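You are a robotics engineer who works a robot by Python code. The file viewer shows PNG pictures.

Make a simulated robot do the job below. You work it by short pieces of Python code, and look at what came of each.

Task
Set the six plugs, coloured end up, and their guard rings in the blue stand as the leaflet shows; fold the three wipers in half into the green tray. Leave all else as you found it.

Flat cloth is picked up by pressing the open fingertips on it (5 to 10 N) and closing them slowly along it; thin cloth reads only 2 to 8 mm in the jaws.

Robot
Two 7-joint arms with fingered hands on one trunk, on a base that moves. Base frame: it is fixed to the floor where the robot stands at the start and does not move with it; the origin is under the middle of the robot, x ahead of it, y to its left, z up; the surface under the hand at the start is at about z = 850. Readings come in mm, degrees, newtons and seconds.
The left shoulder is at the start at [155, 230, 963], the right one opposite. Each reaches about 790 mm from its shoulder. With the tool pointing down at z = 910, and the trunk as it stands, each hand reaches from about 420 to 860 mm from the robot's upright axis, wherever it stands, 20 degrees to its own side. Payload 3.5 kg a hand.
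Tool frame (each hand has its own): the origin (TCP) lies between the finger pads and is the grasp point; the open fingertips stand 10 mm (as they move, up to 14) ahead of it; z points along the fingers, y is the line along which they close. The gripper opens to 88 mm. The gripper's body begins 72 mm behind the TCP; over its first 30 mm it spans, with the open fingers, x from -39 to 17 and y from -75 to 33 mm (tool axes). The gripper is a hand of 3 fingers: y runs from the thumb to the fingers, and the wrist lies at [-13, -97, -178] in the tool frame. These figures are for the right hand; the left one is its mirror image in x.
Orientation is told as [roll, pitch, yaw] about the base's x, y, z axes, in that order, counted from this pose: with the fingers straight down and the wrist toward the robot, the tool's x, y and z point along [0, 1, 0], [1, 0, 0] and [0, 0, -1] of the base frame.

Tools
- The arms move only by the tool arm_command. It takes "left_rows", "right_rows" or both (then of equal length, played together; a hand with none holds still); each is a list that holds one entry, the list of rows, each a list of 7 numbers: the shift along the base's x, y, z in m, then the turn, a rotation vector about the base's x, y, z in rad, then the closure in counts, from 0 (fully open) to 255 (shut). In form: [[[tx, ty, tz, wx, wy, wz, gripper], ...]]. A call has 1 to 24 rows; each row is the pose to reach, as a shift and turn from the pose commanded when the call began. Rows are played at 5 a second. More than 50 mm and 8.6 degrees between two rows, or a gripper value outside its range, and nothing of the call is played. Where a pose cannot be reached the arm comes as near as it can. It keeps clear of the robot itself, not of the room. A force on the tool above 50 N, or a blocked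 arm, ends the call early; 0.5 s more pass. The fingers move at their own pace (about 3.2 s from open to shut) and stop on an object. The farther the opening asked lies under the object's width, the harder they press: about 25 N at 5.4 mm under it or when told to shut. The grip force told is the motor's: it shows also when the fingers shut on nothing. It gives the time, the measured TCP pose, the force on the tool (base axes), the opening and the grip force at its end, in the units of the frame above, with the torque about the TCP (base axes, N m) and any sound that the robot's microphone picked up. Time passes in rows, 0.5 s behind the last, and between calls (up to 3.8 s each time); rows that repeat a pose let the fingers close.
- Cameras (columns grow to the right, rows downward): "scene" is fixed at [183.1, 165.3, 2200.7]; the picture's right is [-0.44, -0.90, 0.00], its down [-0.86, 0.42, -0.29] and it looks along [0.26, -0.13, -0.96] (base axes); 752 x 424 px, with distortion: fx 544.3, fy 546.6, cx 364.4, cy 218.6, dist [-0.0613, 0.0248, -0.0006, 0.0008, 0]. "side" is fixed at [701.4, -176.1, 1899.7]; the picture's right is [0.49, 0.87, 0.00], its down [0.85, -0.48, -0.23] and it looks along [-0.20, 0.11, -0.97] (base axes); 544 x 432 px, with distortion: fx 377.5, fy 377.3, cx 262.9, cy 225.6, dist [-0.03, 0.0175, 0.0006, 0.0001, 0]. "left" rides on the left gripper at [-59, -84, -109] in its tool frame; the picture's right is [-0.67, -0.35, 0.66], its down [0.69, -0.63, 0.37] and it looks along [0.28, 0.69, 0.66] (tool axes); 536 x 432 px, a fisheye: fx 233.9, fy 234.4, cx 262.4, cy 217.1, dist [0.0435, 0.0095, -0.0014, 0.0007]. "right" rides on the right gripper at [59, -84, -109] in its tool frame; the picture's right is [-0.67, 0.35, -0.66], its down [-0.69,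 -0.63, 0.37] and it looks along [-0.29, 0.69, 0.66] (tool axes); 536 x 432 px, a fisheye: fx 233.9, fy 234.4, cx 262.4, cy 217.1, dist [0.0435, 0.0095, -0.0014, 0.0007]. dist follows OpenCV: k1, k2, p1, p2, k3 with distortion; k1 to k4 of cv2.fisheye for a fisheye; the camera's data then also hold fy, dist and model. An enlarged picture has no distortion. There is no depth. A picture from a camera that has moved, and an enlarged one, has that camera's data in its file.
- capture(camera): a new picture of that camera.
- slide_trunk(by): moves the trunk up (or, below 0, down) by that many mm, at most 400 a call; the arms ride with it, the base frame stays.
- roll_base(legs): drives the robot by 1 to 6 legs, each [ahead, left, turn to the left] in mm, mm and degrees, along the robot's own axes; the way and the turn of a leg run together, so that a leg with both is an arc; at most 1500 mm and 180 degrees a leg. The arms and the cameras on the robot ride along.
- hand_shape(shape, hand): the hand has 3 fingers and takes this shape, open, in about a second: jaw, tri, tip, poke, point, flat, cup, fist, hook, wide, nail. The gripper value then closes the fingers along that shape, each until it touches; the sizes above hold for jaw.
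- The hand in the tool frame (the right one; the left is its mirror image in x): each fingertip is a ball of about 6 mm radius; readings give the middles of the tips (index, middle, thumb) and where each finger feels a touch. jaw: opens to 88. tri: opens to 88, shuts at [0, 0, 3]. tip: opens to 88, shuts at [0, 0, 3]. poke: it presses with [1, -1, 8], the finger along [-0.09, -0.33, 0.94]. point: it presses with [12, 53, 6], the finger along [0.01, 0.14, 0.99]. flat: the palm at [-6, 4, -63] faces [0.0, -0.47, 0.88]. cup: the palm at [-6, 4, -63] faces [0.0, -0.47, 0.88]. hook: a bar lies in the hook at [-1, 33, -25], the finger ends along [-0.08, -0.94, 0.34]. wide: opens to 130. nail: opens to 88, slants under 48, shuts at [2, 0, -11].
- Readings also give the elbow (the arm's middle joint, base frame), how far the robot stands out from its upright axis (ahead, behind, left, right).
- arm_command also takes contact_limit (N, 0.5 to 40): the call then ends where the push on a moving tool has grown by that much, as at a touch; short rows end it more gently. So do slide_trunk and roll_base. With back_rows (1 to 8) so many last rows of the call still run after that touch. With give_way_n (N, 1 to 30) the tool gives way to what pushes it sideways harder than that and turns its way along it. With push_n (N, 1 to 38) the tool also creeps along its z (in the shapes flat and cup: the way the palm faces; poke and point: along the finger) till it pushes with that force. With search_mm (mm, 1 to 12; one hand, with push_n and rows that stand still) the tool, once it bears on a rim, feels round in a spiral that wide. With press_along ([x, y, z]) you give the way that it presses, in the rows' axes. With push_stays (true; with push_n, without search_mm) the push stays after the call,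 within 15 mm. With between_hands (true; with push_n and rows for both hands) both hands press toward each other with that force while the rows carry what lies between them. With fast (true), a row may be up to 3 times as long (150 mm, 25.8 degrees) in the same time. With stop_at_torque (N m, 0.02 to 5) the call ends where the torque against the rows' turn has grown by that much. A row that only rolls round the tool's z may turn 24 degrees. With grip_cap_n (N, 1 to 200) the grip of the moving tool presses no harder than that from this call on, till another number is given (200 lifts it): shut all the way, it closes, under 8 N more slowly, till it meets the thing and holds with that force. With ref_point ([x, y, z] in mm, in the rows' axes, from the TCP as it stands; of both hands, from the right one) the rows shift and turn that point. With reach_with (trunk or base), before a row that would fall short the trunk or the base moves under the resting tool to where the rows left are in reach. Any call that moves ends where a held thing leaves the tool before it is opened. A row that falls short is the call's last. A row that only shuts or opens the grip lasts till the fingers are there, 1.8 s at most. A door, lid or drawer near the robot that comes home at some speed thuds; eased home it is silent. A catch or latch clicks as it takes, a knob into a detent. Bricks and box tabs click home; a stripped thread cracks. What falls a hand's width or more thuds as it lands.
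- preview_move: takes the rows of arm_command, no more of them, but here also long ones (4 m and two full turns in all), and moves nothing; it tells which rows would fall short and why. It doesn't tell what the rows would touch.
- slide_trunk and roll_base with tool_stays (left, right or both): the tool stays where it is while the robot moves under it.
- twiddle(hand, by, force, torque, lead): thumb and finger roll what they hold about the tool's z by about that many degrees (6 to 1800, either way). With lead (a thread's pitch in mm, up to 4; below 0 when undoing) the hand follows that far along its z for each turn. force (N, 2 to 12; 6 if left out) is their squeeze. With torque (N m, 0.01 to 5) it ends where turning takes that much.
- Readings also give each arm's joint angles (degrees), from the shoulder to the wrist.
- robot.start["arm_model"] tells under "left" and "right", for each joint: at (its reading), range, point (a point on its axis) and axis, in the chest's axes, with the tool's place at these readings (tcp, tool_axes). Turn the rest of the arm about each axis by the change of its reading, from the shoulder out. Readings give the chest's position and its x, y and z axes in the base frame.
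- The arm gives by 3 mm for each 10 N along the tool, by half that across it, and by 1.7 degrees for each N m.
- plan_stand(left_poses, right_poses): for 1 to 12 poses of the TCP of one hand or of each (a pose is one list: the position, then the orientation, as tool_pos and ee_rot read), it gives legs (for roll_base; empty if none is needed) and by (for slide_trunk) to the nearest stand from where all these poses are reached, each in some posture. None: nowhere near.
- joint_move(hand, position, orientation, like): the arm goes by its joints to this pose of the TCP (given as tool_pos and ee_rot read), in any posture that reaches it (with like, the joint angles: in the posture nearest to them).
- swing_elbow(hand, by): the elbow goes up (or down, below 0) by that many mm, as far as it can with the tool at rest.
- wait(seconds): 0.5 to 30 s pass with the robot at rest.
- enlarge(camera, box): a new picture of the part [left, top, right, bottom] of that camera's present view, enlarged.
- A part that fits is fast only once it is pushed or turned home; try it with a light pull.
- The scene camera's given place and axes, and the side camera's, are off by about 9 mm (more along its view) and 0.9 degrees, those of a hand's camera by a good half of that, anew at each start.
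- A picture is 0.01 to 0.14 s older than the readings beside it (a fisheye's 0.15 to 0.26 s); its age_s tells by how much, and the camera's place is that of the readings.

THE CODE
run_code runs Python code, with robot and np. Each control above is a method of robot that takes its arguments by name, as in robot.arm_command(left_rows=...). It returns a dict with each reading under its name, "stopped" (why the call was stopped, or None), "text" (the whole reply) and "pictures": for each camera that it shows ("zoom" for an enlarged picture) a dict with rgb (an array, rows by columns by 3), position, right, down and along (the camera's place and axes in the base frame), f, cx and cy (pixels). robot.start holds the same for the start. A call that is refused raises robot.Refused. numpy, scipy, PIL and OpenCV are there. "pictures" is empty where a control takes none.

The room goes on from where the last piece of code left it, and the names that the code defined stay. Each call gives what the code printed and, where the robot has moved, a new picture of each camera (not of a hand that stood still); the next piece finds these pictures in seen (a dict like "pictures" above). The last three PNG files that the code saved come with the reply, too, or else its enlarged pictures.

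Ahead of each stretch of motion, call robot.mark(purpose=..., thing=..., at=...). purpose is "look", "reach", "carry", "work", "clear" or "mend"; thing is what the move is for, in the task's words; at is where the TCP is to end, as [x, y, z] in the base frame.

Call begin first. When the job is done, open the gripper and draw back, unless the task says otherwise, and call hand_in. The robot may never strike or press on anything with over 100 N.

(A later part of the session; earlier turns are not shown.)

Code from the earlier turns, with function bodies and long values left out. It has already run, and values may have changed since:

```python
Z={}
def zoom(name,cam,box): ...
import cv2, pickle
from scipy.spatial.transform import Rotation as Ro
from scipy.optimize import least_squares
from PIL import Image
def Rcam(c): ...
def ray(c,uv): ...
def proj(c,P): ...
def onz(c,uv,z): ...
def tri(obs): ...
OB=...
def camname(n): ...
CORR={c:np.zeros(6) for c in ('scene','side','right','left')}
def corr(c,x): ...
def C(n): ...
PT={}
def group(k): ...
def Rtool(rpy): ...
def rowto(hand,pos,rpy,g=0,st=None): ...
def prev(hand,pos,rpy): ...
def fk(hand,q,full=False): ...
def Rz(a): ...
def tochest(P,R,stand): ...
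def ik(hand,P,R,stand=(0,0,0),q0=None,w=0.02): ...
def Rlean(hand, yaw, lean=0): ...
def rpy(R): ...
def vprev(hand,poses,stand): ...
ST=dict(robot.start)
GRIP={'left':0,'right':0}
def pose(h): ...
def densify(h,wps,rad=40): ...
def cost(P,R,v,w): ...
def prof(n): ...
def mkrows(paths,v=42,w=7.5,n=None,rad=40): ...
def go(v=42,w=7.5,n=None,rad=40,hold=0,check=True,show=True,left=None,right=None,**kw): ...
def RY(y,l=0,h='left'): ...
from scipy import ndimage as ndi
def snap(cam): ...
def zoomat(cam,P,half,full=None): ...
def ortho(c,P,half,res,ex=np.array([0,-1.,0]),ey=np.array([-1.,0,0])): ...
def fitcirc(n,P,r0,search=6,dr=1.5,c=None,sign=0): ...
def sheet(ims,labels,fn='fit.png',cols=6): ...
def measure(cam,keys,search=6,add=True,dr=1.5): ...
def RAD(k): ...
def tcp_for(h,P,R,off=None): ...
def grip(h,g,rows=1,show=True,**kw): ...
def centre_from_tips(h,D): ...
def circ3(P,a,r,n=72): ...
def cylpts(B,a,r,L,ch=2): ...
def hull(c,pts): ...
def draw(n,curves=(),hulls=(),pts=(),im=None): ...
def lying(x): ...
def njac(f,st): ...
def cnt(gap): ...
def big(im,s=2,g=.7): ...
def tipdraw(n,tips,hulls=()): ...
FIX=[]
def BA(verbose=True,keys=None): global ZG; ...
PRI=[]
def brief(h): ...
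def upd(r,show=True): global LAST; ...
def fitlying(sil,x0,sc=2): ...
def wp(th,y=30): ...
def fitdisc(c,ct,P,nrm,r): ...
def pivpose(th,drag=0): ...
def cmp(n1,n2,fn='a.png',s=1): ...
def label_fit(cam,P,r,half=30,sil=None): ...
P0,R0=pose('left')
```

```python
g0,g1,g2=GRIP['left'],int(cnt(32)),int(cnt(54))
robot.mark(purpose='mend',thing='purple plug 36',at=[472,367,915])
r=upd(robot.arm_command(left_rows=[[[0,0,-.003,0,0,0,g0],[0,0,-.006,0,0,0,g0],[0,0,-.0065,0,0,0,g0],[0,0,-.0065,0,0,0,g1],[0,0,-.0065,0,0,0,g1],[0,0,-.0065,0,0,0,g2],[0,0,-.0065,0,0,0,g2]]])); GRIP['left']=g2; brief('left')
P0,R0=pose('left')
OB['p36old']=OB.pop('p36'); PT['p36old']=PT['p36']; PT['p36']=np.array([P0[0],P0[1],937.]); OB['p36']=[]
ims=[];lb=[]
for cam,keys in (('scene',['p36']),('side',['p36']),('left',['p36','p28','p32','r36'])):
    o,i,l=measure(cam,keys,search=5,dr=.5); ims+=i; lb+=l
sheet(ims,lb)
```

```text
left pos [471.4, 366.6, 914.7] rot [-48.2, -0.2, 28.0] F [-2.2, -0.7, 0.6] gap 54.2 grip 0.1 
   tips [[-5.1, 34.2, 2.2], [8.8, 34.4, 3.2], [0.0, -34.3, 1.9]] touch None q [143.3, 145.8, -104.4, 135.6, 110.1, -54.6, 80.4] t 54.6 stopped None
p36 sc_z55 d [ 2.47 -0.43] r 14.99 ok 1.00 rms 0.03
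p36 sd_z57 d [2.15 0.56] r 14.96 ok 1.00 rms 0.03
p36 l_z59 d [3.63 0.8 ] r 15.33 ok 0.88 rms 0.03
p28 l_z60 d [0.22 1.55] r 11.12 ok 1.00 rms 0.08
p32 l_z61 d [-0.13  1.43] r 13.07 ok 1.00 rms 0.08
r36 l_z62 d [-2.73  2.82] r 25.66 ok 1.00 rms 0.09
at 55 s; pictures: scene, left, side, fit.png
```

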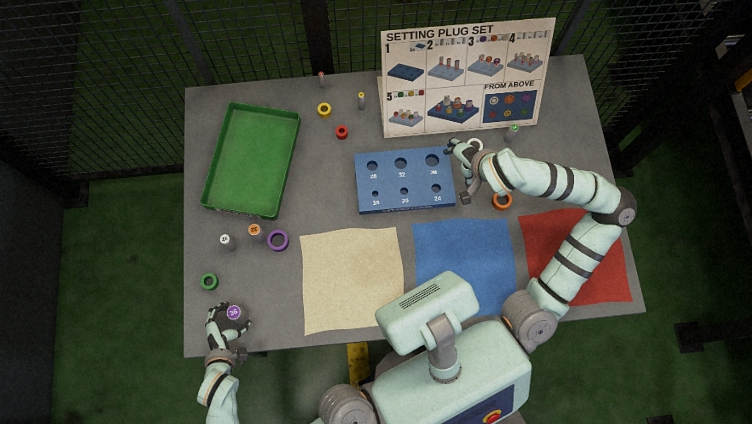

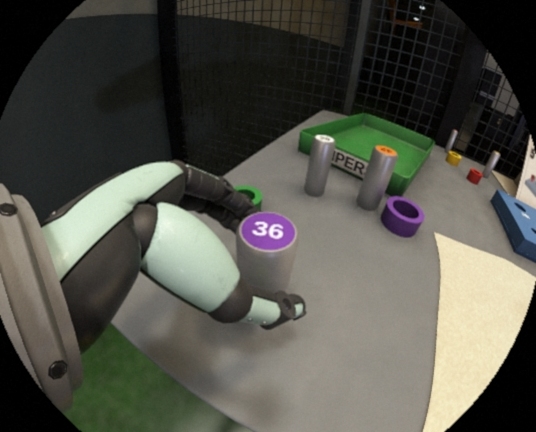

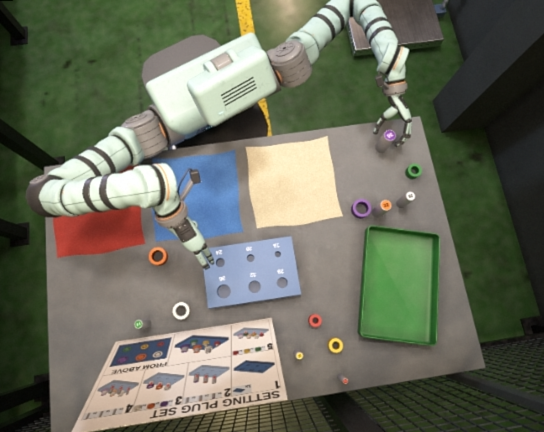

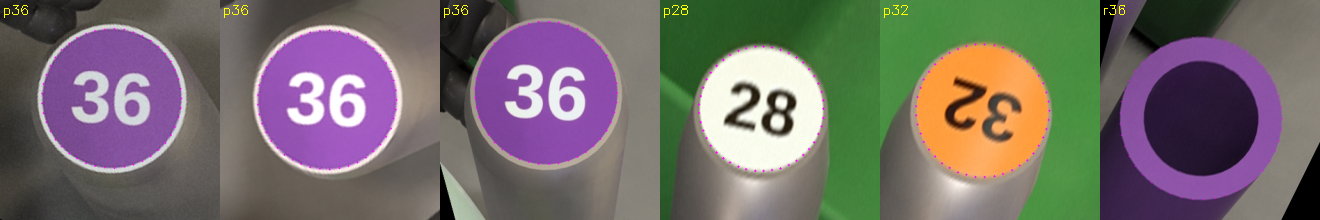

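```python
def RTRUE(k):
    d=int(k[1:3]); return {'h':d/2+.37,'p':d/2-3,'q':d/2-3,'r':d/2+8,'s':d/2+8}[k[0]]
RAD=RTRUE
DIST={}
def adddist(k,n,f):
    d=np.linalg.norm(f['P']-C(n)['position']); DIST[k,n]=(d*RTRUE(k)/f['r'],d*(.05+d/5000)/f['r'])
for k in OB:
    if k[0] in 'hpr':
        for o in OB[k]:
            n=o[0]
            if (n.startswith('l_z') or n in('r_stand','r_right')) and o[2]<1:
                f=fitcirc(n,onz(C(n),o[1],PT[k][2]),RTRUE(k),1,.45)
                if f['ok']>.75 and f['rms']<.12: adddist(k,n,f); print(k,n,round(f['r'],2),np.round(DIST[k,n],1),round(np.linalg.norm(PT[k]-C(n)['position']),1))
LOOSE=set()
pk=lambda n:(n[0],)+tuple(np.round(Z[n]['position']/1.5)) if n[:2] in('l_','r_') else None
LOOSE={pk('l_z2'),pk('l_z14')}
FIX=[(n,P,uv,2.5 if n[0]=='s' else 1.2) for n,P,uv,s in FIX]
def BA(verbose=True,keys=None):
    global ZG,PERR
    ks=[k for k in OB if OB[k]]; cams=list(CORR)
    ps=sorted({pk(o[0]) for k in ks for o in OB[k]}-{None}); n0=24+3*len(ks)
    x0=np.concatenate([np.concatenate([CORR[c] for c in cams])]+[PT[k] for k in ks]+[np.zeros(6*len(ps))]+[np.array([851,30,24.,84.])])
    names=sorted({o[0] for k in ks for o in OB[k]}|{f[0] for f in FIX}); meta={n:{a:b for a,b in Z[n].items() if a!='rgb'} for n in names}
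    PK={n:pk(n) for n in names}
    def res(x,det=False):
        cx={c:x[6*i:6*i+6] for i,c in enumerate(cams)}; r=[]; D={}; zt,hs,hr,hp=x[-4:]
        pe={p:x[n0+6*i:n0+6*i+6] for i,p in enumerate(ps)}
        cc={n:corr(meta[n],cx[camname(n)]+pe.get(PK[n],0)) for n in names}
        for i,k in enumerate(ks):
            P=x[24+3*i:27+3*i]
            for n,uv,*s in OB[k]:
                d=np.linalg.norm(P-cc[n]['position']); e=proj(cc[n],P)-uv; mm=d/cc[n]['f']
                r+=list(e/np.hypot((s[0] if s else 1)*.7,.12/mm)); D[k,n]=e*mm
                if (k,n) in DIST: r.append((d-DIST[k,n][0])/DIST[k,n][1])
            if k[0] in 'hc': r.append((P[2]-zt-hs)/.25)
            elif k[0]=='r': r.append((P[2]-zt-hr)/.25)
            elif k[0]=='t' and k!='tLf': r.append((P[2]-zt-1.5)/1.5)
            elif k[:3]=='p36': r.append((P[2]-zt-hp)/.2)
        for j,(n,P,uv,sg) in enumerate(FIX):
            c=corr(meta[n],cx[camname(n)]); mm=np.linalg.norm(P-c['position'])/c['f']; e=(proj(c,P)-uv)*mm; r+=list(e/sg); D['fix',j]=e
        for c in cams: r+=list(cx[c]/(np.array([6,6,10,.6,.6,.6]) if c in('scene','side') else np.array([3.5,3.5,6,.4,.4,.4])))
        for p in ps: r+=list(pe[p]/np.array([.5,.5,.5,.08,.08,.08])/(4 if p in LOOSE else 1))
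        r+=[(zt-851)/1.0,(hp-84)/.4]
        for k,Pk,sg in PRI: r+=list((x[24+3*ks.index(k):27+3*ks.index(k)]-Pk)/sg)
        return D if det else np.array(r)
    s=least_squares(res,x0,loss='soft_l1',f_scale=2,x_scale='jac',max_nfev=12)
    for i,c in enumerate(cams): CORR[c]=s.x[6*i:6*i+6]
    for i,k in enumerate(ks): PT[k]=s.x[24+3*i:27+3*i]
    PERR={p:s.x[n0+6*i:n0+6*i+6] for i,p in enumerate(ps)}
    ZG=s.x[-4:]; sd=np.sqrt(np.diag(np.linalg.pinv(s.jac.T@s.jac)))
    if verbose:
        D=res(s.x,True)
        for i,c in enumerate(cams): print(c,CORR[c],'sd',sd[6*i:6*i+3])
        print('table,stand,ring,plug',ZG,'cost',round(s.cost,1))
        for i,k in enumerate(ks):
            if keys is None or k in keys: print(k,PT[k],'sd',sd[24+3*i:27+3*i],[round(float(np.linalg.norm(D[k,n])),1) for n,*_ in OB[k]])
        print('pose err',[np.round(s.x[n0+6*i:n0+6*i+3],1).tolist() for i in range(len(ps))])
def measure(cam,keys,search=5,add=True,dr=.6):
    full=snap(cam); ims=[];lb=[]; out={}
    for k in keys:
        n=zoomat(cam,PT[k],RAD(k)+search+6,full); f=fitcirc(n,PT[k],RAD(k),search,dr); good=f['ok']>.55 and f['rms']<.15
        print(k,n,'d',(f['P']-PT[k])[:2],'r %.2f ok %.2f rms %.2f'%(f['r'],f['ok'],f['rms']),'' if good else 'SKIPPED'); ims.append(f['im']); lb.append(k); out[k]=(n,f)
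        if add and good:
            OB.setdefault(k,[]).append((n,tuple(f['uv']),0.6))
            if cam in('left','right') and f['ok']>.75: adddist(k,n,f)
    return out,ims,lb
BA(keys=['h36','h28','p36','p36old','p32','p28','r36','r24'])
```

```text
h28 r_stand 14.3 [383.7   3.4] 381.9
h32 r_stand 16.31 [360.2   2.7] 358.9
h36 r_stand 18.29 [352.2   2.3] 350.7
h16 r_stand 8.38 [346.9   5. ] 347.3
h20 r_stand 10.39 [321.1   3.5] 321.8
h24 r_stand 12.4 [311.9   2.8] 312.6
p32 l_z10 12.99 [223.1   1.6] 223.2
p32 l_z61 13.08 [296.1   2.5] 298.6
p28 l_z11 11.03 [215.4   1.8] 216.2
p28 l_z15 10.95 [320.1   3.3] 321.0
p28 l_z60 11.12 [286.2   2.8] 289.5
r24 l_z6 20.1 [254.1   1.3] 255.7
r24 l_z14 19.92 [264.9   1.4] 264.8
r32 r_right 23.95 [350.8   1.8] 350.1
r28 r_right 22.04 [394.9   2.3] 395.6
r36old l_z5 26.05 [249.5   1. ] 249.9
r36old l_z12 25.99 [186.1   0.6] 186.1
r36 l_z62 25.66 [312.5   1.3] 311.8
p36old l_z2 15.14 [177.7   1. ] 179.7
p36 l_z59 15.35 [129.9   0.7] 130.3
scene [ 1.78 -3.53 -0.35 -0.43  0.03 -1.12] sd [2.63 2.28 1.9 ]
side [-6.79  6.52 -6.87  0.45 -0.54 -0.42] sd [2.24 2.51 1.71]
right [-3.11 -6.37 -2.1   0.33 -0.25 -0.03] sd [1.35 1.19 1.42]
left [ 1.33  2.89  3.71 -0.18  0.42 -0.33] sd [0.54 0.6  1.15]
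table,stand,ring,plug [852.71  31.61  25.83  85.5 ] cost 38.5
h28 [671.91 -98.44 884.3 ] sd [1.47 0.92 0.93] [0.0, 0.0, 0.1, 1.3, 0.1]
h36 [ 614.06 -245.14  884.27] sd [1.69 1.03 0.94] [0.1, 0.0, 0.1, 0.5]
p32 [635.78 243.3  935.52] sd [0.95 0.74 0.91] [0.1, 0.2, 0.0, 0.0, 0.0]
p28 [647.6  317.42 932.38] sd [0.9  0.74 0.91] [0.0, 0.3, 0.0, 0.0, 0.0, 0.1]
r24 [586.03 401.5  878.54] sd [0.83 0.69 0.9 ] [0.1, 0.2, 0.0, 0.0]
r36 [604.1  204.53 878.48] sd [0.98 0.71 0.91] [0.1, 0.2, 0.1]
p36old [519.79 434.62 938.3 ] sd [0.8  0.65 0.88] [0.1, 0.1, 0.9, 0.0]
p36 [473.44 366.14 938.29] sd [0.81 0.61 0.85] [0.2, 0.2, 0.0]
pose err [[-0.0, 0.5, -0.1], [0.8, 0.1, 0.4], [-0.1, -0.2, -0.3], [-0.2, 0.1, 1.0], [-0.2, -0.1, 0.1], [-0.1, -0.1, 0.0]]
at 55 s; pictures: none, as the robot has not moved
```

```python
R=RY(10); tg=tcp_for('left',[*PT['p36'][:2],919],R,[1.0,0,0])
robot.mark(purpose='mend',thing='purple plug 36',at=list(tg))
go(left=[(tg,R,cnt(54))],w=6,hold=2); brief('left')
o,ims,lb=measure('left',['p36','p28','p32','r36','r24'],search=4)
sheet(ims,lb)
P0,R0=pose('left'); print('plug in tool',R0.T@(PT['p36']-P0),R0.T@(o['p36'][1]['P']-P0))
tips=[P0+R0@np.array(t) for t in ST['left_fingertips']]
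nC=zoomat('left',P0,48); Image.fromarray(big(tipdraw(nC,tips,[cylpts(PT['p36']-[0,0,84],[0,0,1],18,84)]),2,.6)).save('a.png')
```

```text
left pos [473.7, 365.1, 918.9] rot [-0.2, 0.4, 9.8] F [-2.3, 0.3, 1.0] gap 54.2 grip 0.1 
   tips [[-5.2, 32.6, 3.4], [8.9, 32.5, 3.2], [0.0, -34.3, 1.9]] touch None q [135.8, 121.6, -86.2, 132.6, 116.5, -94.2, 79.4] t 57.3 stopped None
p36 l_z64 d [ 0.45 -0.03] r 15.35 ok 0.73 rms 0.20 SKIPPED
p28 l_z65 d [-0.33 -0.25] r 11.03 ok 1.00 rms 0.06 
p32 l_z66 d [-0.22 -0.12] r 12.98 ok 1.00 rms 0.05 
r36 l_z67 d [ 0.08 -0.21] r 25.97 ok 1.00 rms 0.09 
r24 l_z68 d [-0.1  -0.42] r 19.96 ok 0.59 rms 0.21 SKIPPED
plug in tool [  1.    -0.22 -19.4 ] [  0.9    0.22 -19.4 ]
at 57 s; pictures: scene, left, side, fit.png, a.png
```

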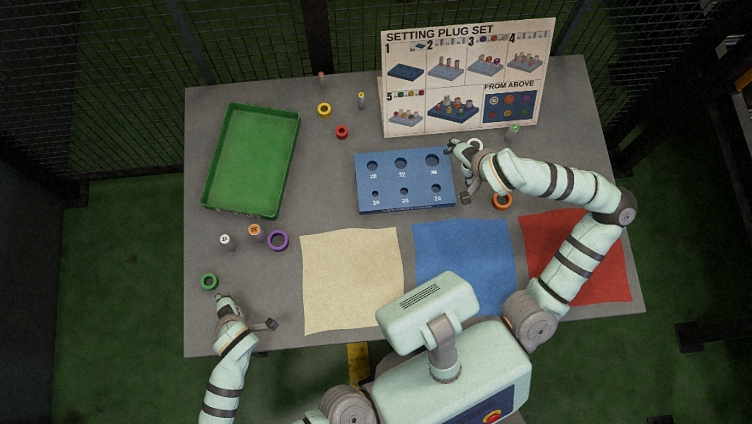

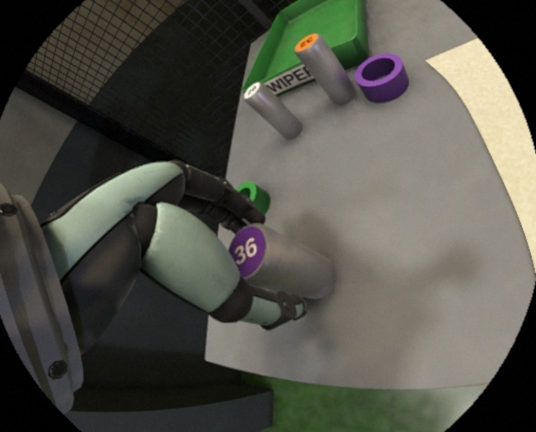

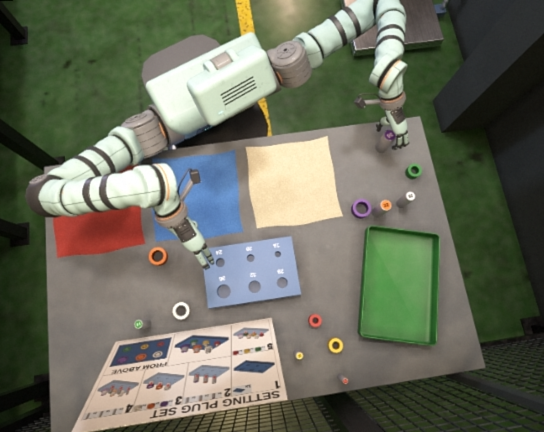

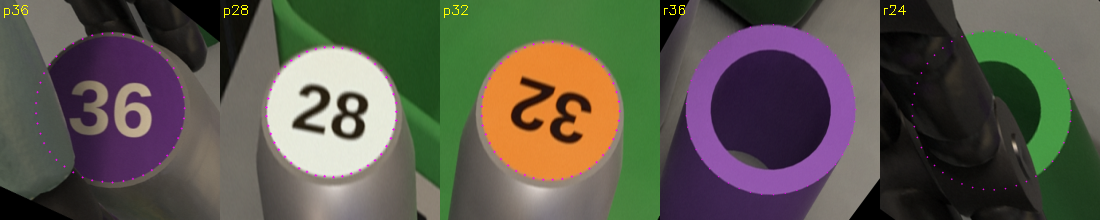

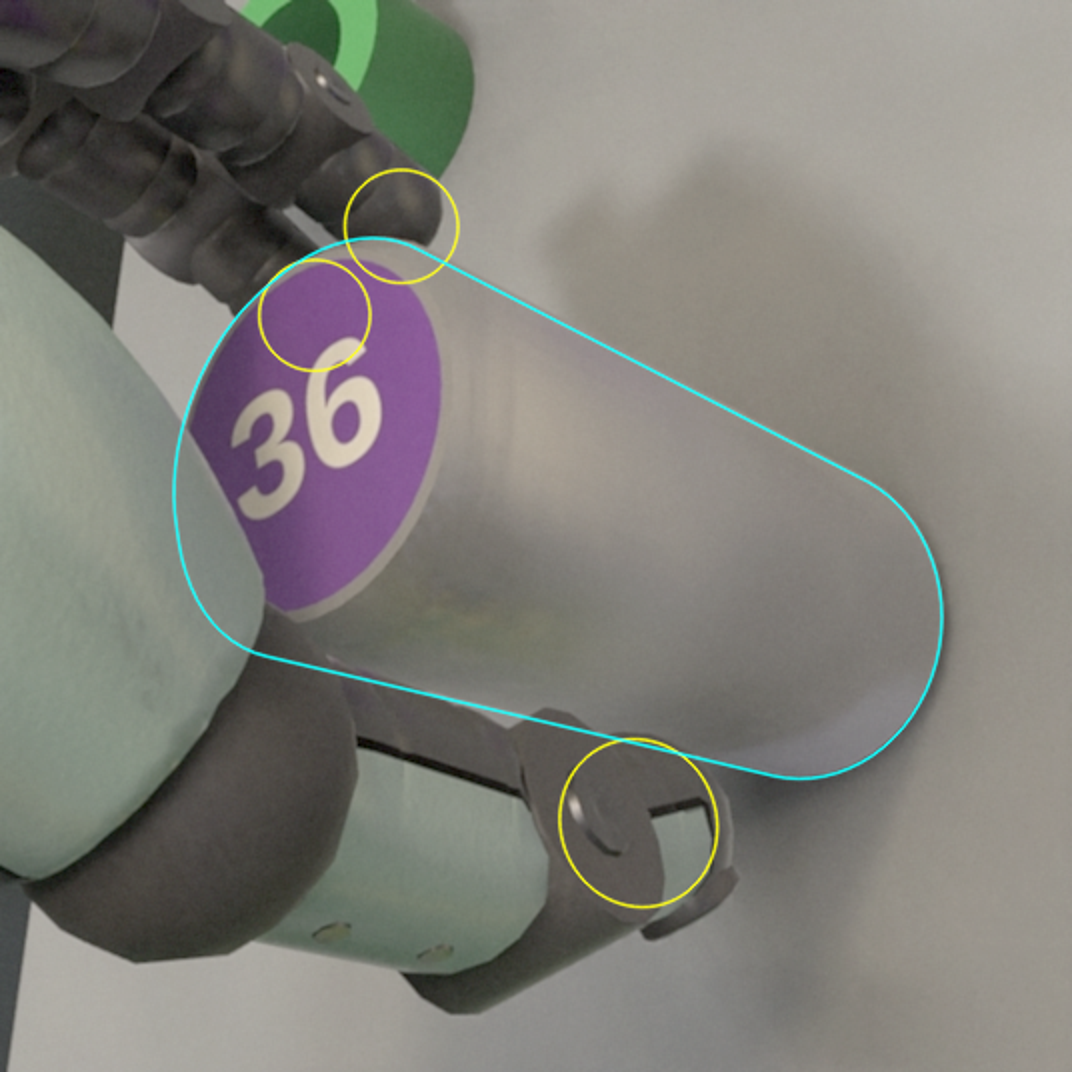

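```python
grip('left',cnt(25),2); brief('left')
T=np.array([t if t is not None else [np.nan]*3 for t in (LAST.get('left_touch') or [None]*3)],float)
if np.isfinite(T).all() and abs(T[2,0])<3:
    grip('left',cnt(18.5),2); brief('left')
zoom('l_h1','left',[200,190,360,330])
```

```text
left pos [473.9, 364.9, 919.0] rot [-0.2, 0.4, 9.8] F [-1.6, -0.2, 1.4] gap 28.6 grip 10.1 
   tips [[-5.0, 21.3, 3.0], [9.6, 21.9, 2.5], [-0.3, -19.7, 2.5]] touch [[-4.1, 19.0, 3.5], [8.0, 18.3, 3.0], [-0.5, -16.3, 1.7]] q [135.8, 121.6, -86.2, 132.6, 116.5, -94.1, 79.4] t 58.8 stopped None
left pos [474.1, 365.1, 918.9] rot [-0.2, 0.4, 9.8] F [-0.4, 0.1, 1.3] gap 29.6 grip 16.8 
   tips [[-5.0, 21.3, 3.0], [8.7, 21.6, 3.2], [-0.3, -19.7, 2.5]] touch [[-3.9, 18.5, 2.9], [7.2, 17.6, 2.6], [0.0, -15.2, 1.9]] q [135.8, 121.6, -86.2, 132.6, 116.4, -94.1, 79.4] t 59.4 stopped None
at 59 s; pictures: scene, left, side, 317_zoom.png
```

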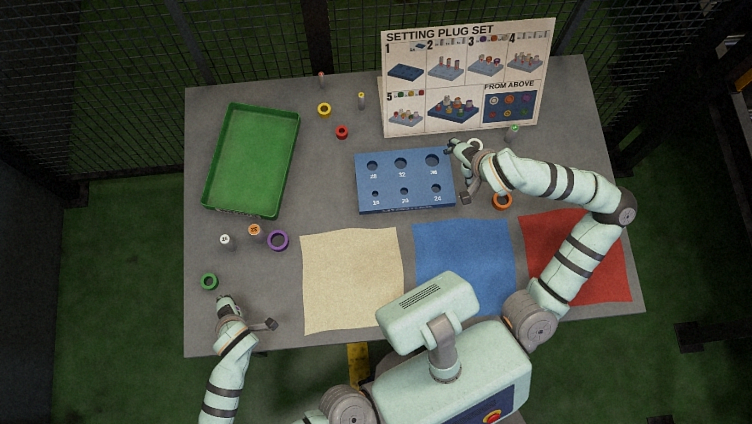

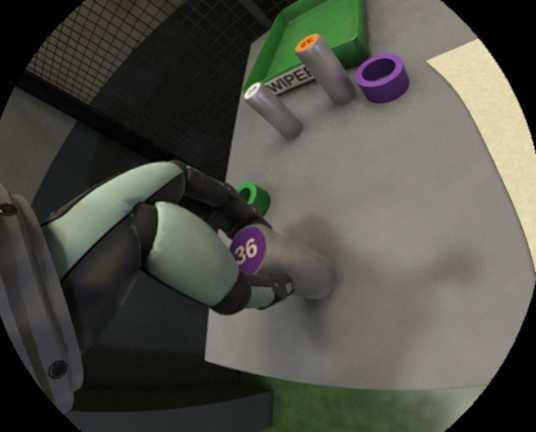

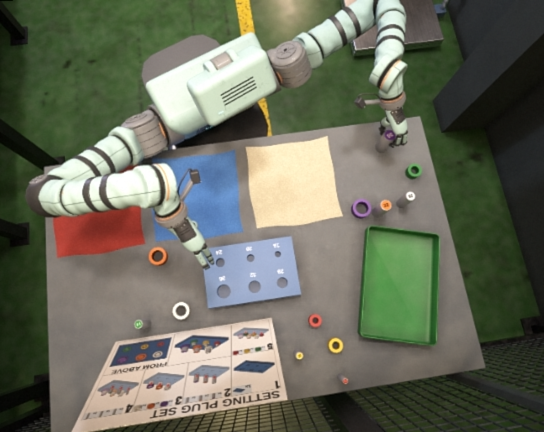

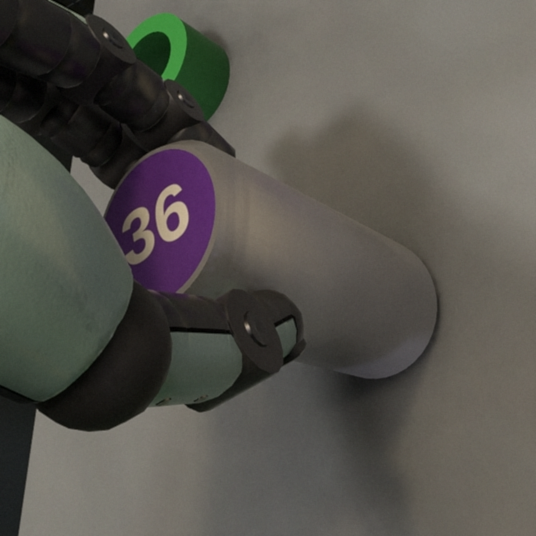

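```python
P0,R0=pose('left'); g=GRIP['left']
robot.mark(purpose='carry',thing='purple plug 36',at=[*PT['h36'][:2],919])
r=upd(robot.arm_command(left_rows=[[[0,0,0,0,0,0,g]]*3+[[0,0,z/1000,0,0,0,g] for z in (1,3,6,8,8,8,8)]])); brief('left'); print(LAST['left_mean force'])
zoom('l_h2','left',[200,190,360,330]); cmp('l_h1','l_h2')
```

```text
left pos [473.8, 364.4, 927.1] rot [-0.3, 0.4, 9.9] F [-2.4, 1.7, -7.6] gap 26.2 grip 25.3 
   tips [[-4.6, 19.9, 2.7], [8.7, 21.6, 3.2], [-0.3, -19.7, 2.5]] touch [[-3.9, 17.6, 3.3], [7.9, 18.7, 3.2], [0.0, -16.0, 2.0]] q [136.1, 121.1, -84.7, 131.8, 118.4, -96.0, 80.0] t 62.1 stopped None
[-2.72, 1.67, -6.56]
at 62 s; pictures: scene, left, side, a.png
```

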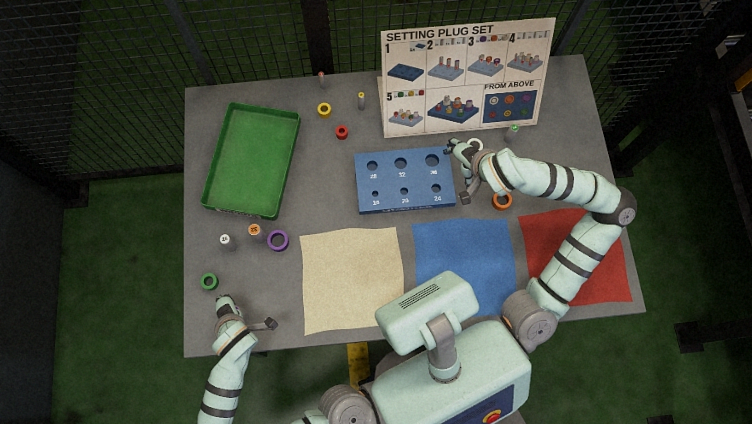

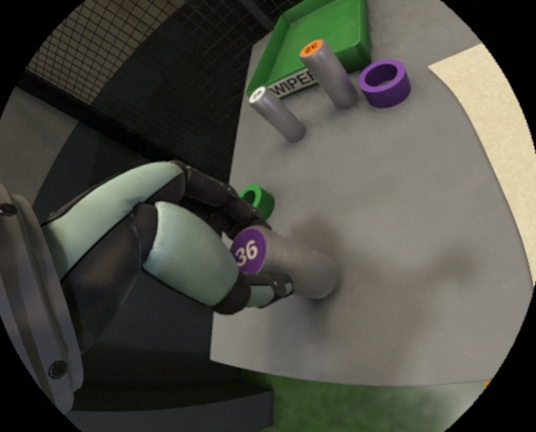

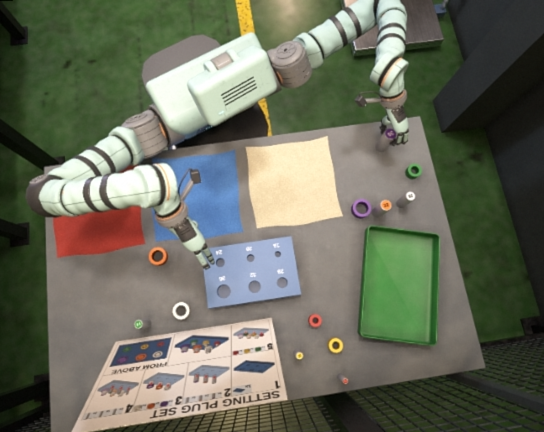

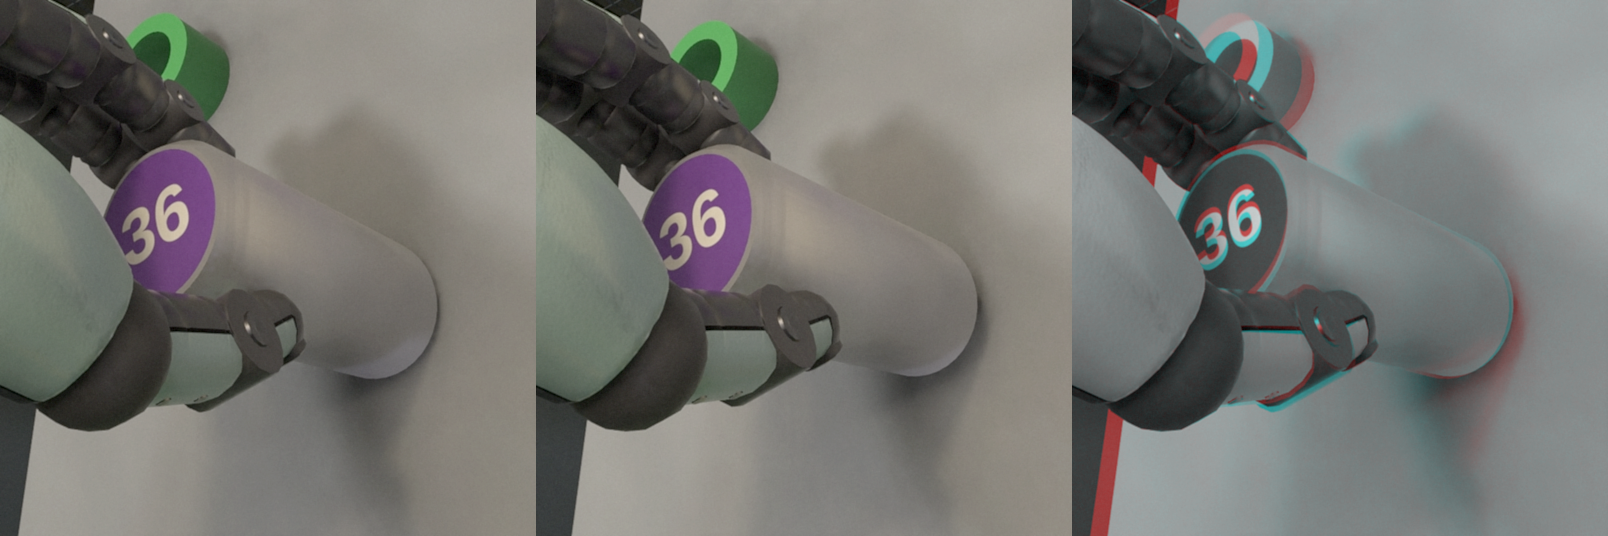

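```python
go(left=[([478,300,950],None),([495,130,965],RY(-12))],v=26,w=4); brief('left')
zoom('l_h3','left',[200,190,360,330]); cmp('l_h2','l_h3')
```

```text
left pos [495.1, 130.6, 965.3] rot [0.3, -0.1, -11.8] F [-1.3, 2.0, -6.0] gap 26.0 grip 25.2 
   tips [[-4.6, 19.9, 2.7], [8.7, 21.6, 3.2], [-0.3, -19.7, 2.5]] touch [[-4.0, 18.1, 3.1], [8.1, 16.8, 2.7], [-0.7, -16.5, 1.0]] q [143.9, 80.8, -80.2, 127.7, 122.5, -95.9, 98.1] t 65.3 stopped None
at 65 s; pictures: scene, left, side, a.png
```

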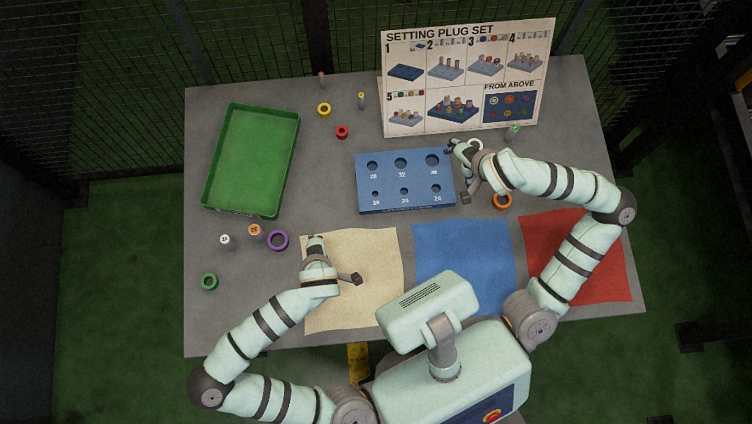

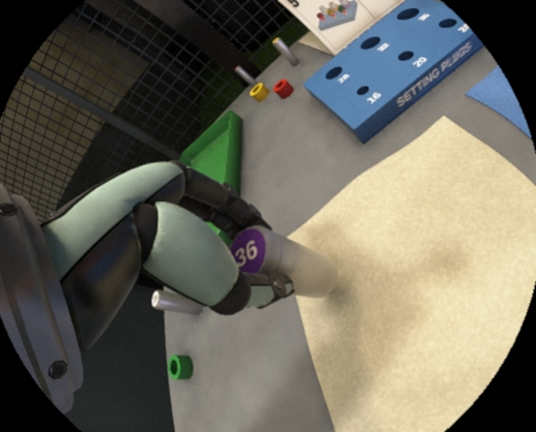

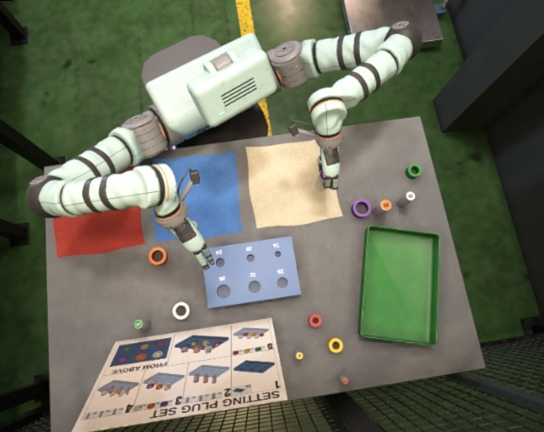

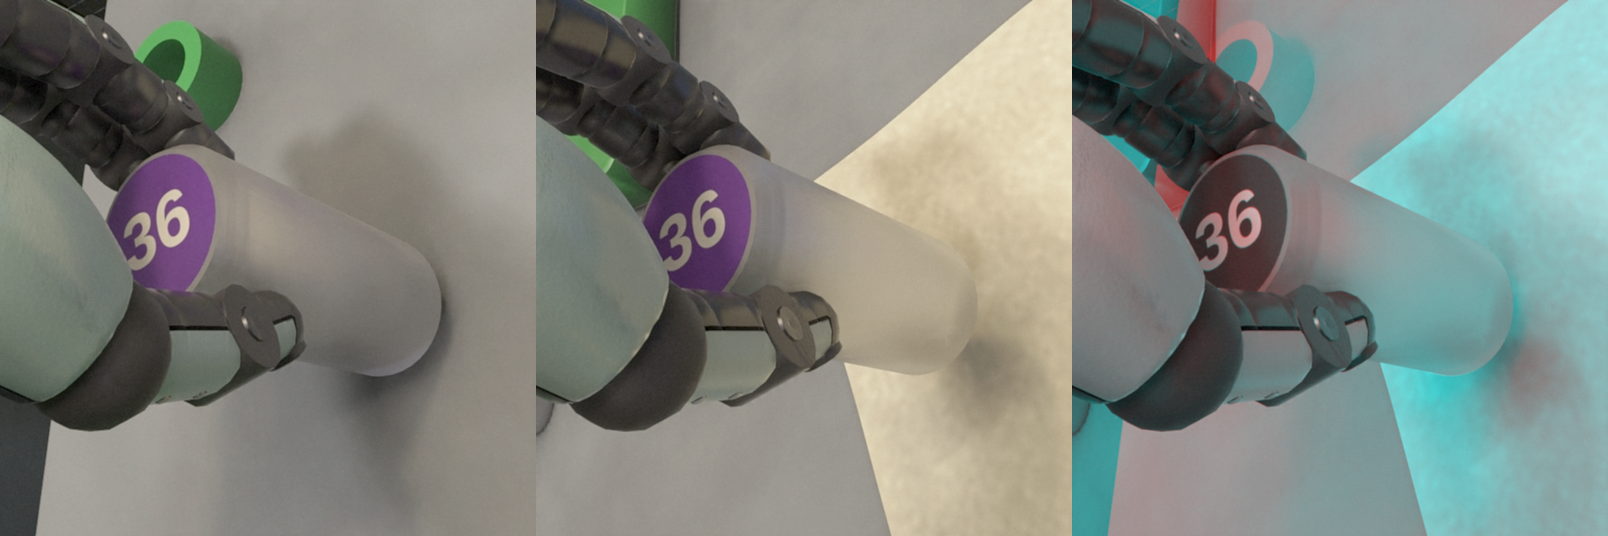

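```python
r=upd(robot.roll_base(legs=[[0,0,-12]])); brief('left'); print(ST['robot x, y, heading'],ST['chest position'],ST['chest axes'],ST['right_tool_pos'],ST['right_ee_rot'])
if r['stopped'] is None:
    R=RY(-42); tg=tcp_for('left',[*PT['h36'][:2],960],R,[1,1,0])
    go(left=[(tg+[-20,40,5],None),(tg,R)],right=[([440,-385,1010],RY(-8,0,'right'),cnt(70))],v=26,w=4,hold=2); brief('left'); brief('right')
    o,ims,lb=measure('left',['h32','h28','h24','h20'],search=5,add=False)
    o2,i2,l2=measure('right',['h24','h20','h16','r32','r28','p24'],search=6,add=False)
    sheet(ims+i2,lb+l2)
```

```text
left pos [511.3, 25.9, 964.8] rot [0.4, -0.1, -23.7] F [-2.0, 1.3, -4.6] gap 25.3 grip 23.9 
   tips [[-4.3, 20.7, 2.2], [9.3, 20.1, 3.6], [-0.7, -20.4, 1.6]] touch [[-2.4, 16.5, 4.1], [9.2, 17.1, 3.3], [-0.2, -17.4, 3.0]] q [143.8, 80.8, -80.2, 127.7, 122.4, -95.8, 98.1] t 66.8 stopped None
[-4.0, 0.5, -11.9] [97.1, -20.6, 949.8] [[0.8902, -0.1866, -0.4157], [0.2053, 0.9787, 0.0003], [0.4068, -0.0856, 0.9095]] [455.1, -331.8, 1061.9] [0.0, 0.1, -11.9]
left pos [612.6, -245.7, 959.6] rot [-0.2, 0.0, -41.8] F [-1.6, 0.1, -4.7] gap 24.5 grip 23.0 
   tips [[-4.7, 19.9, 3.1], [8.6, 19.9, 2.5], [0.1, -19.8, 0.6]] touch [[-3.4, 17.3, 2.9], [7.9, 17.1, 2.5], [-0.1, -16.7, 1.8]] q [135.6, 27.9, -74.5, 63.1, 111.1, -86.1, 63.8] t 71.1 stopped None
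right pos [438.8, -384.3, 1011.4] rot [0.2, 0.2, -8.2] F [1.1, -1.0, -0.8] gap 69.5 grip 0.0 
   tips [[4.9, 42.0, 3.4], [-8.8, 41.4, 3.3], [0.5, -42.1, 2.1]] touch None q [150.0, 102.3, -85.3, 118.6, -113.3, 103.7, -166.7] t 71.1 stopped None
h32 l_z72 d [1.04 1.85] r 16.44 ok 1.00 rms 0.06 
h28 l_z73 d [1.24 2.27] r 14.44 ok 1.00 rms 0.06 
h24 l_z74 d [0.87 1.49] r 12.49 ok 1.00 rms 0.05 
h20 l_z75 d [0.87 1.77] r 10.47 ok 1.00 rms 0.04 
h24 r_z77 d [1.04 0.18] r 12.45 ok 1.00 rms 0.05 
h20 r_z78 d [1.19 0.49] r 10.48 ok 1.00 rms 0.05 
h16 r_z79 d [1.4 0.9] r 8.47 ok 1.00 rms 0.04 
r32 r_z80 d [ 0.63 -0.51] r 24.07 ok 1.00 rms 0.04 
r28 r_z81 d [ 1.26 -0.47] r 22.08 ok 1.00 rms 0.04 
p24 r_z82 d [-1.14  6.05] r 9.75 ok 0.72 rms 0.36 SKIPPED
at 71 s; pictures: scene, right, left, side, fit.png
```

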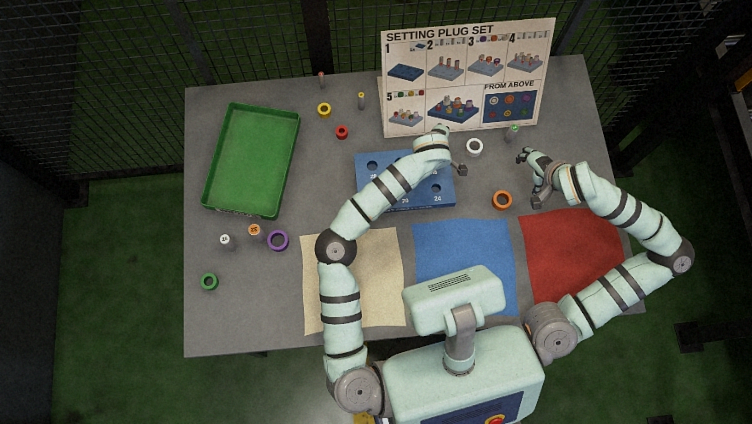

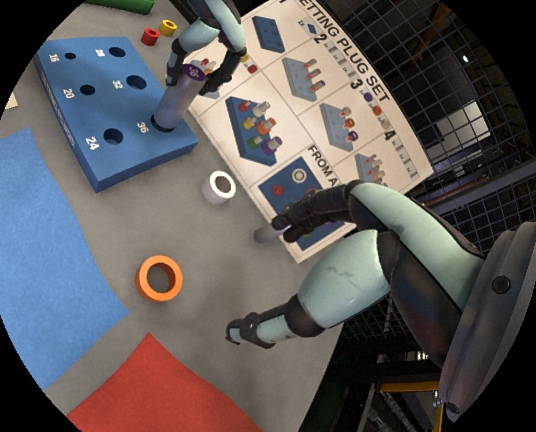

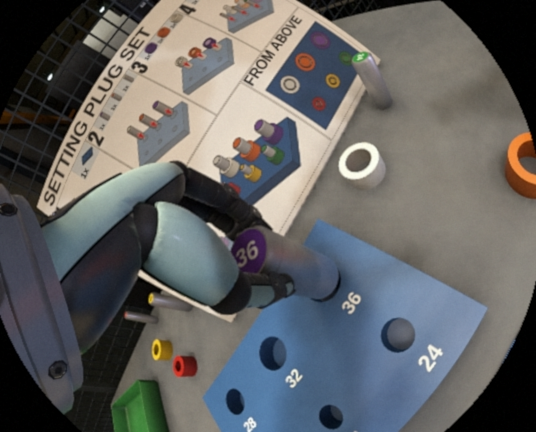

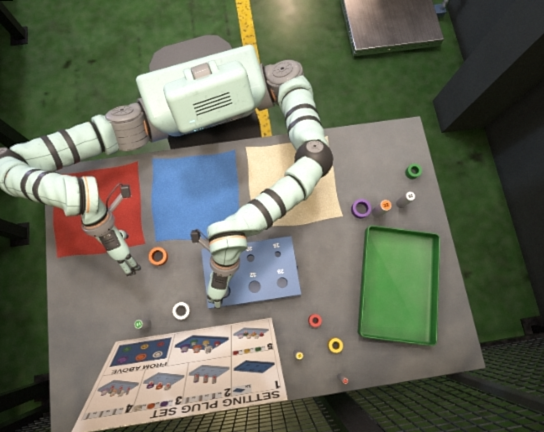

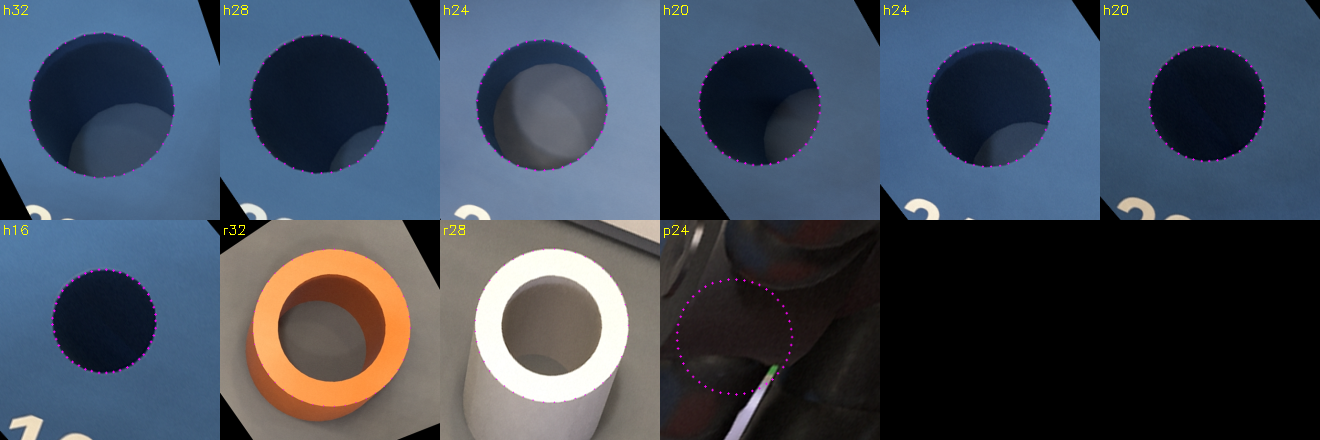

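```python
def addobs(o):
    for k,(n,f) in o.items():
        if f['ok']>.75 and f['rms']<.15:
            OB.setdefault(k,[]).append((n,tuple(f['uv']),0.6))
            if n[0] in 'lr': adddist(k,n,f)
def RTRUE(k):
    d=int(k[1:3]); return {'h':d/2+.4,'p':d/2-3,'q':d/2-3,'r':d/2+8,'s':d/2+8}[k[0]]
RAD=RTRUE
addobs(o); addobs(o2); BA(keys=['h36','h32','h28','p32','p28','r32','r28'])
def CP(n):
    return corr(Z[n],CORR[camname(n)]+PERR.get(pk(n),0))
def model_pts(c,x,r,L,kind,smax):
    """points on the outline (3D) and their outward 3D directions"""
    B=x[:3]; a=np.array([x[3],x[4],1.]); a/=np.linalg.norm(a)
    v=c['position']-B; v-=a*(v@a); d=np.linalg.norm(v); e1=v/d; e2=np.cross(a,e1); ph=np.arccos(min(r/d,1))
    P=[];N=[]; s0=2 if kind=='plug' else 0
    for sg in (1,-1):
        n=np.cos(ph)*e1+sg*np.sin(ph)*e2
        for s in np.linspace(s0+2,smax,14): P.append(B+s*a+r*n); N.append(n)
    for t in np.linspace(-ph*.85,ph*.85,22):
        n=np.cos(t)*e1+np.sin(t)*e2; P.append(B+s0*a+r*n); N.append(-a)
    for rr in ([r-3] if kind=='plug' else [r,r-7.6]):
        for t in np.linspace(0,2*np.pi,28,endpoint=False):
            n=np.cos(t)*e1+np.sin(t)*e2; P.append(B+L*a+rr*n); N.append(n)
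    return np.array(P),np.array(N)
def fitcyl(views,x0,r,L,kind='plug',smax=None,rng=(2.5,1.2,.7),prior=(5,5,2,.03,.03),fn='a.png'):
    x=np.array(x0,float); smax=smax or (L-30 if kind=='plug' else L-3); cs={n:CP(n) for n in views}; labs={}
    for n in views: labs[n]=ndi.gaussian_filter(cv2.cvtColor(np.ascontiguousarray(Z[n]['rgb']),cv2.COLOR_RGB2LAB).astype(float),(1.2,1.2,0))
    for R_ in rng:
        T={}
        for n,c in cs.items():
            P,N=model_pts(c,x,r,L,kind,smax); u=proj(c,P); 
            tg=np.zeros_like(u)
            a=np.array([x[3],x[4],1.]); 
            for i in range(len(P)):
                t3=a if i<28 else np.cross(a,P[i]-x[:3]); t2=proj(c,P[i]+t3/np.linalg.norm(t3)*.2)-u[i]; tg[i]=t2/np.linalg.norm(t2)
            nn=np.stack([-tg[:,1],tg[:,0]],1); mm=np.linalg.norm(x[:3]-c['position'])/c['f']
            d=np.linspace(-R_,R_,41)/mm; U=u[:,None]+d[None,:,None]*nn[:,None]
            smp=lambda U:np.stack([ndi.map_coordinates(labs[n][...,k],[U[...,1],U[...,0]],order=1,mode='nearest') for k in range(3)],-1)
            g=np.linalg.norm(smp(U+nn[:,None]*.8)-smp(U-nn[:,None]*.8),axis=-1); j=g.argmax(1); ok=(g.max(1)>3)&(j>0)&(j<40)
            T[n]=(U[np.arange(len(u)),j],nn,ok,mm)
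        def f(y):
            rr=[]
            for n,c in cs.items():
                E,nn,ok,mm=T[n]; rr+=list((((proj(c,model_pts(c,y,r,L,kind,smax)[0])-E)*nn).sum(1)*mm)[ok]/.15)
            return np.array(rr+list((y-np.array(x0))/np.array(prior)))
        s=least_squares(f,x,loss='cauchy',f_scale=1.2,x_scale=[1,1,1,.01,.01]); x=s.x
    ims=[]
    for n,c in cs.items():
        im=np.ascontiguousarray(Z[n]['rgb']).copy()
        for p in proj(c,model_pts(c,x,r,L,kind,smax)[0]): cv2.circle(im,tuple(int(v) for v in (p*16).round()),20,(255,255,0),-1,cv2.LINE_AA,4)
        ims.append(cv2.resize(im,(int(im.shape[1]*536/im.shape[0]),536)))
    Image.fromarray(big(np.hstack(ims),1,.7)).save(fn)
    print('inliers',int((np.abs(s.fun)<1.5).sum()),'of',len(s.fun)); return x
P0,R0=pose('left'); B0=P0+R0@np.array([1,1,65.5])
nL=zoomat('left',B0+[0,0,40],56); nR=zoomat('right',B0+[0,0,38],62)
for views in ([nL],[nL,nR]):
    x=fitcyl(views,[*B0,0,0],18,84); print(x[:3],np.degrees(x[3:]),'foot-bore',x[:3]-PT['h36'],'in tool',R0.T@(x[:3]-P0))
print(PERR.get(pk(nL)),PERR.get(pk(nR)))
```

```text
scene [ 1.78 -3.53 -0.38 -0.43  0.03 -1.11] sd [2.56 2.18 1.32]
side [-6.79  6.53 -6.88  0.45 -0.54 -0.42] sd [2.   2.26 1.19]
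right [-3.2  -6.34 -2.07  0.33 -0.25 -0.02] sd [0.94 0.84 1.02]
left [ 1.34  2.91  3.72 -0.18  0.42 -0.33] sd [0.5  0.51 0.92]
table,stand,ring,plug [851.93  32.38  26.72  86.95] cost 71.9
h28 [671.86 -98.44 884.26] sd [0.94 0.65 0.81] [0.1, 0.1, 0.1, 1.3, 0.1, 0.1]
h32 [ 644.41 -168.04  884.27] sd [0.97 0.65 0.82] [0.1, 0.1, 0.1, 0.5, 0.1]
h36 [ 614.09 -245.14  884.25] sd [1.01 0.68 0.82] [0.1, 0.0, 0.1, 0.8]
p32 [635.73 243.28 935.51] sd [0.75 0.59 0.8 ] [0.1, 0.1, 0.0, 0.0, 0.0, 0.0]
p28 [647.6  317.41 932.34] sd [0.75 0.61 0.8 ] [0.0, 0.3, 0.1, 0.0, 0.1, 0.2, 0.1]
r32 [ 438.93 -357.19  878.64] sd [1.05 0.7  0.81] [0.3, 0.2, 0.1, 0.3]
r28 [ 601.28 -368.73  878.73] sd [1.13 0.74 0.82] [0.1, 0.2, 0.2, 0.1]
pose err [[0.1, 0.1, -0.0], [0.7, 0.0, 0.1], [0.1, -0.2, -0.2], [-0.1, 0.0, 0.0], [-0.2, 0.1, 0.8], [-0.1, -0.1, -0.0], [1.0, -0.7, 0.5], [-0.3, 0.2, 0.0], [0.1, -0.1, -0.0]]
inliers 61 of 64
[ 611.33 -247.1   893.51] [0.34 1.49] foot-bore [-2.76 -1.96  9.26] in tool [-1.66 -0.01 66.1 ]
inliers 97 of 128
[ 610.93 -247.01  894.51] [0.24 1.29] foot-bore [-3.16 -1.87 10.26] in tool [-1.86 -0.37 65.1 ]
[ 0.99 -0.66  0.46 -0.09 -0.09  0.03] [-0.26  0.18  0.02  0.03  0.01  0.05]
at 71 s; pictures: a.png
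```

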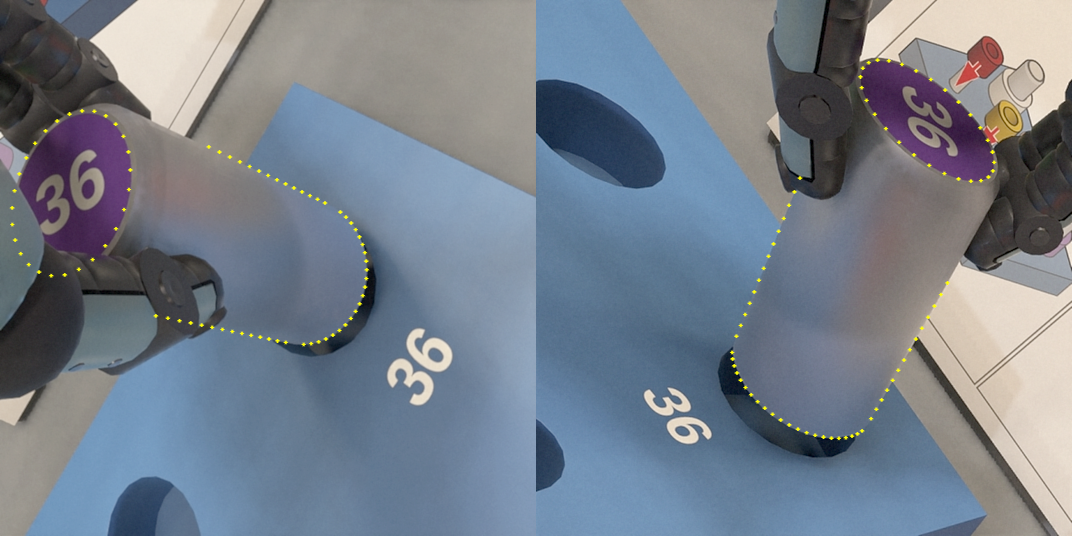

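```python
def aligned(h,x,target):
    """TCP pose that puts the fitted foot on target with the axis upright"""
    P0,R0=pose(h); a=np.array([x[3],x[4],1.]); a/=np.linalg.norm(a)
    Rr=Ro.from_rotvec(np.cross(a,[0,0,1])).as_matrix()
    return np.array(target,float)+Rr@(P0-x[:3]),Rr@R0
x[:3]=[611.1,-247.05,894.0]
H=PT['h36'].copy(); Pa,Ra=aligned('left',x,[H[0],H[1],888.5])
robot.mark(purpose='work',thing='purple plug 36 into bore 36',at=list(Pa-[0,0,34]))
go(left=[(Pa,Ra)],n=3); brief('left'); print(Pa)
go(left=[(Pa-[0,0,37],Ra)],n=12,contact_limit=9); brief('left')
```

```text
left pos [615.6, -245.0, 954.8] rot [1.0, 0.7, -41.7] F [-0.9, 1.2, -5.8] gap 24.5 grip 21.2 
   tips [[-4.7, 19.9, 3.1], [8.6, 19.9, 2.5], [-0.2, -21.2, 3.0]] touch [[-4.5, 16.6, 2.7], [7.6, 16.7, 3.4], [-0.1, -17.8, 2.6]] q [135.5, 27.1, -74.9, 62.0, 111.1, -86.9, 63.1] t 72.2 stopped None
[ 615.31 -245.26  954.12]
left pos [615.1, -244.9, 927.6] rot [1.0, 0.7, -41.8] F [-1.6, 0.5, -3.4] gap 25.0 grip 24.2 
   tips [[-6.9, 20.2, 3.4], [9.8, 21.2, 2.8], [-0.5, -19.0, 1.2]] touch [[-6.7, 17.2, 3.5], [8.5, 18.2, 2.1], [0.5, -15.8, 1.7]] q [132.8, 27.8, -75.7, 65.6, 107.8, -84.3, 64.8] t 74.8 stopped stopped in row 11 (left hand): the force on the tool changed by as much as was asked; the commanded pose now lies on the row's line, as far along as the tool got
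    ["stopped in row 11 (left hand): the force on the tool changed by as much as was asked; the commanded pose now lies on the row's line, as far along as the tool got"]
at 75 s; pictures: scene, left, side
```

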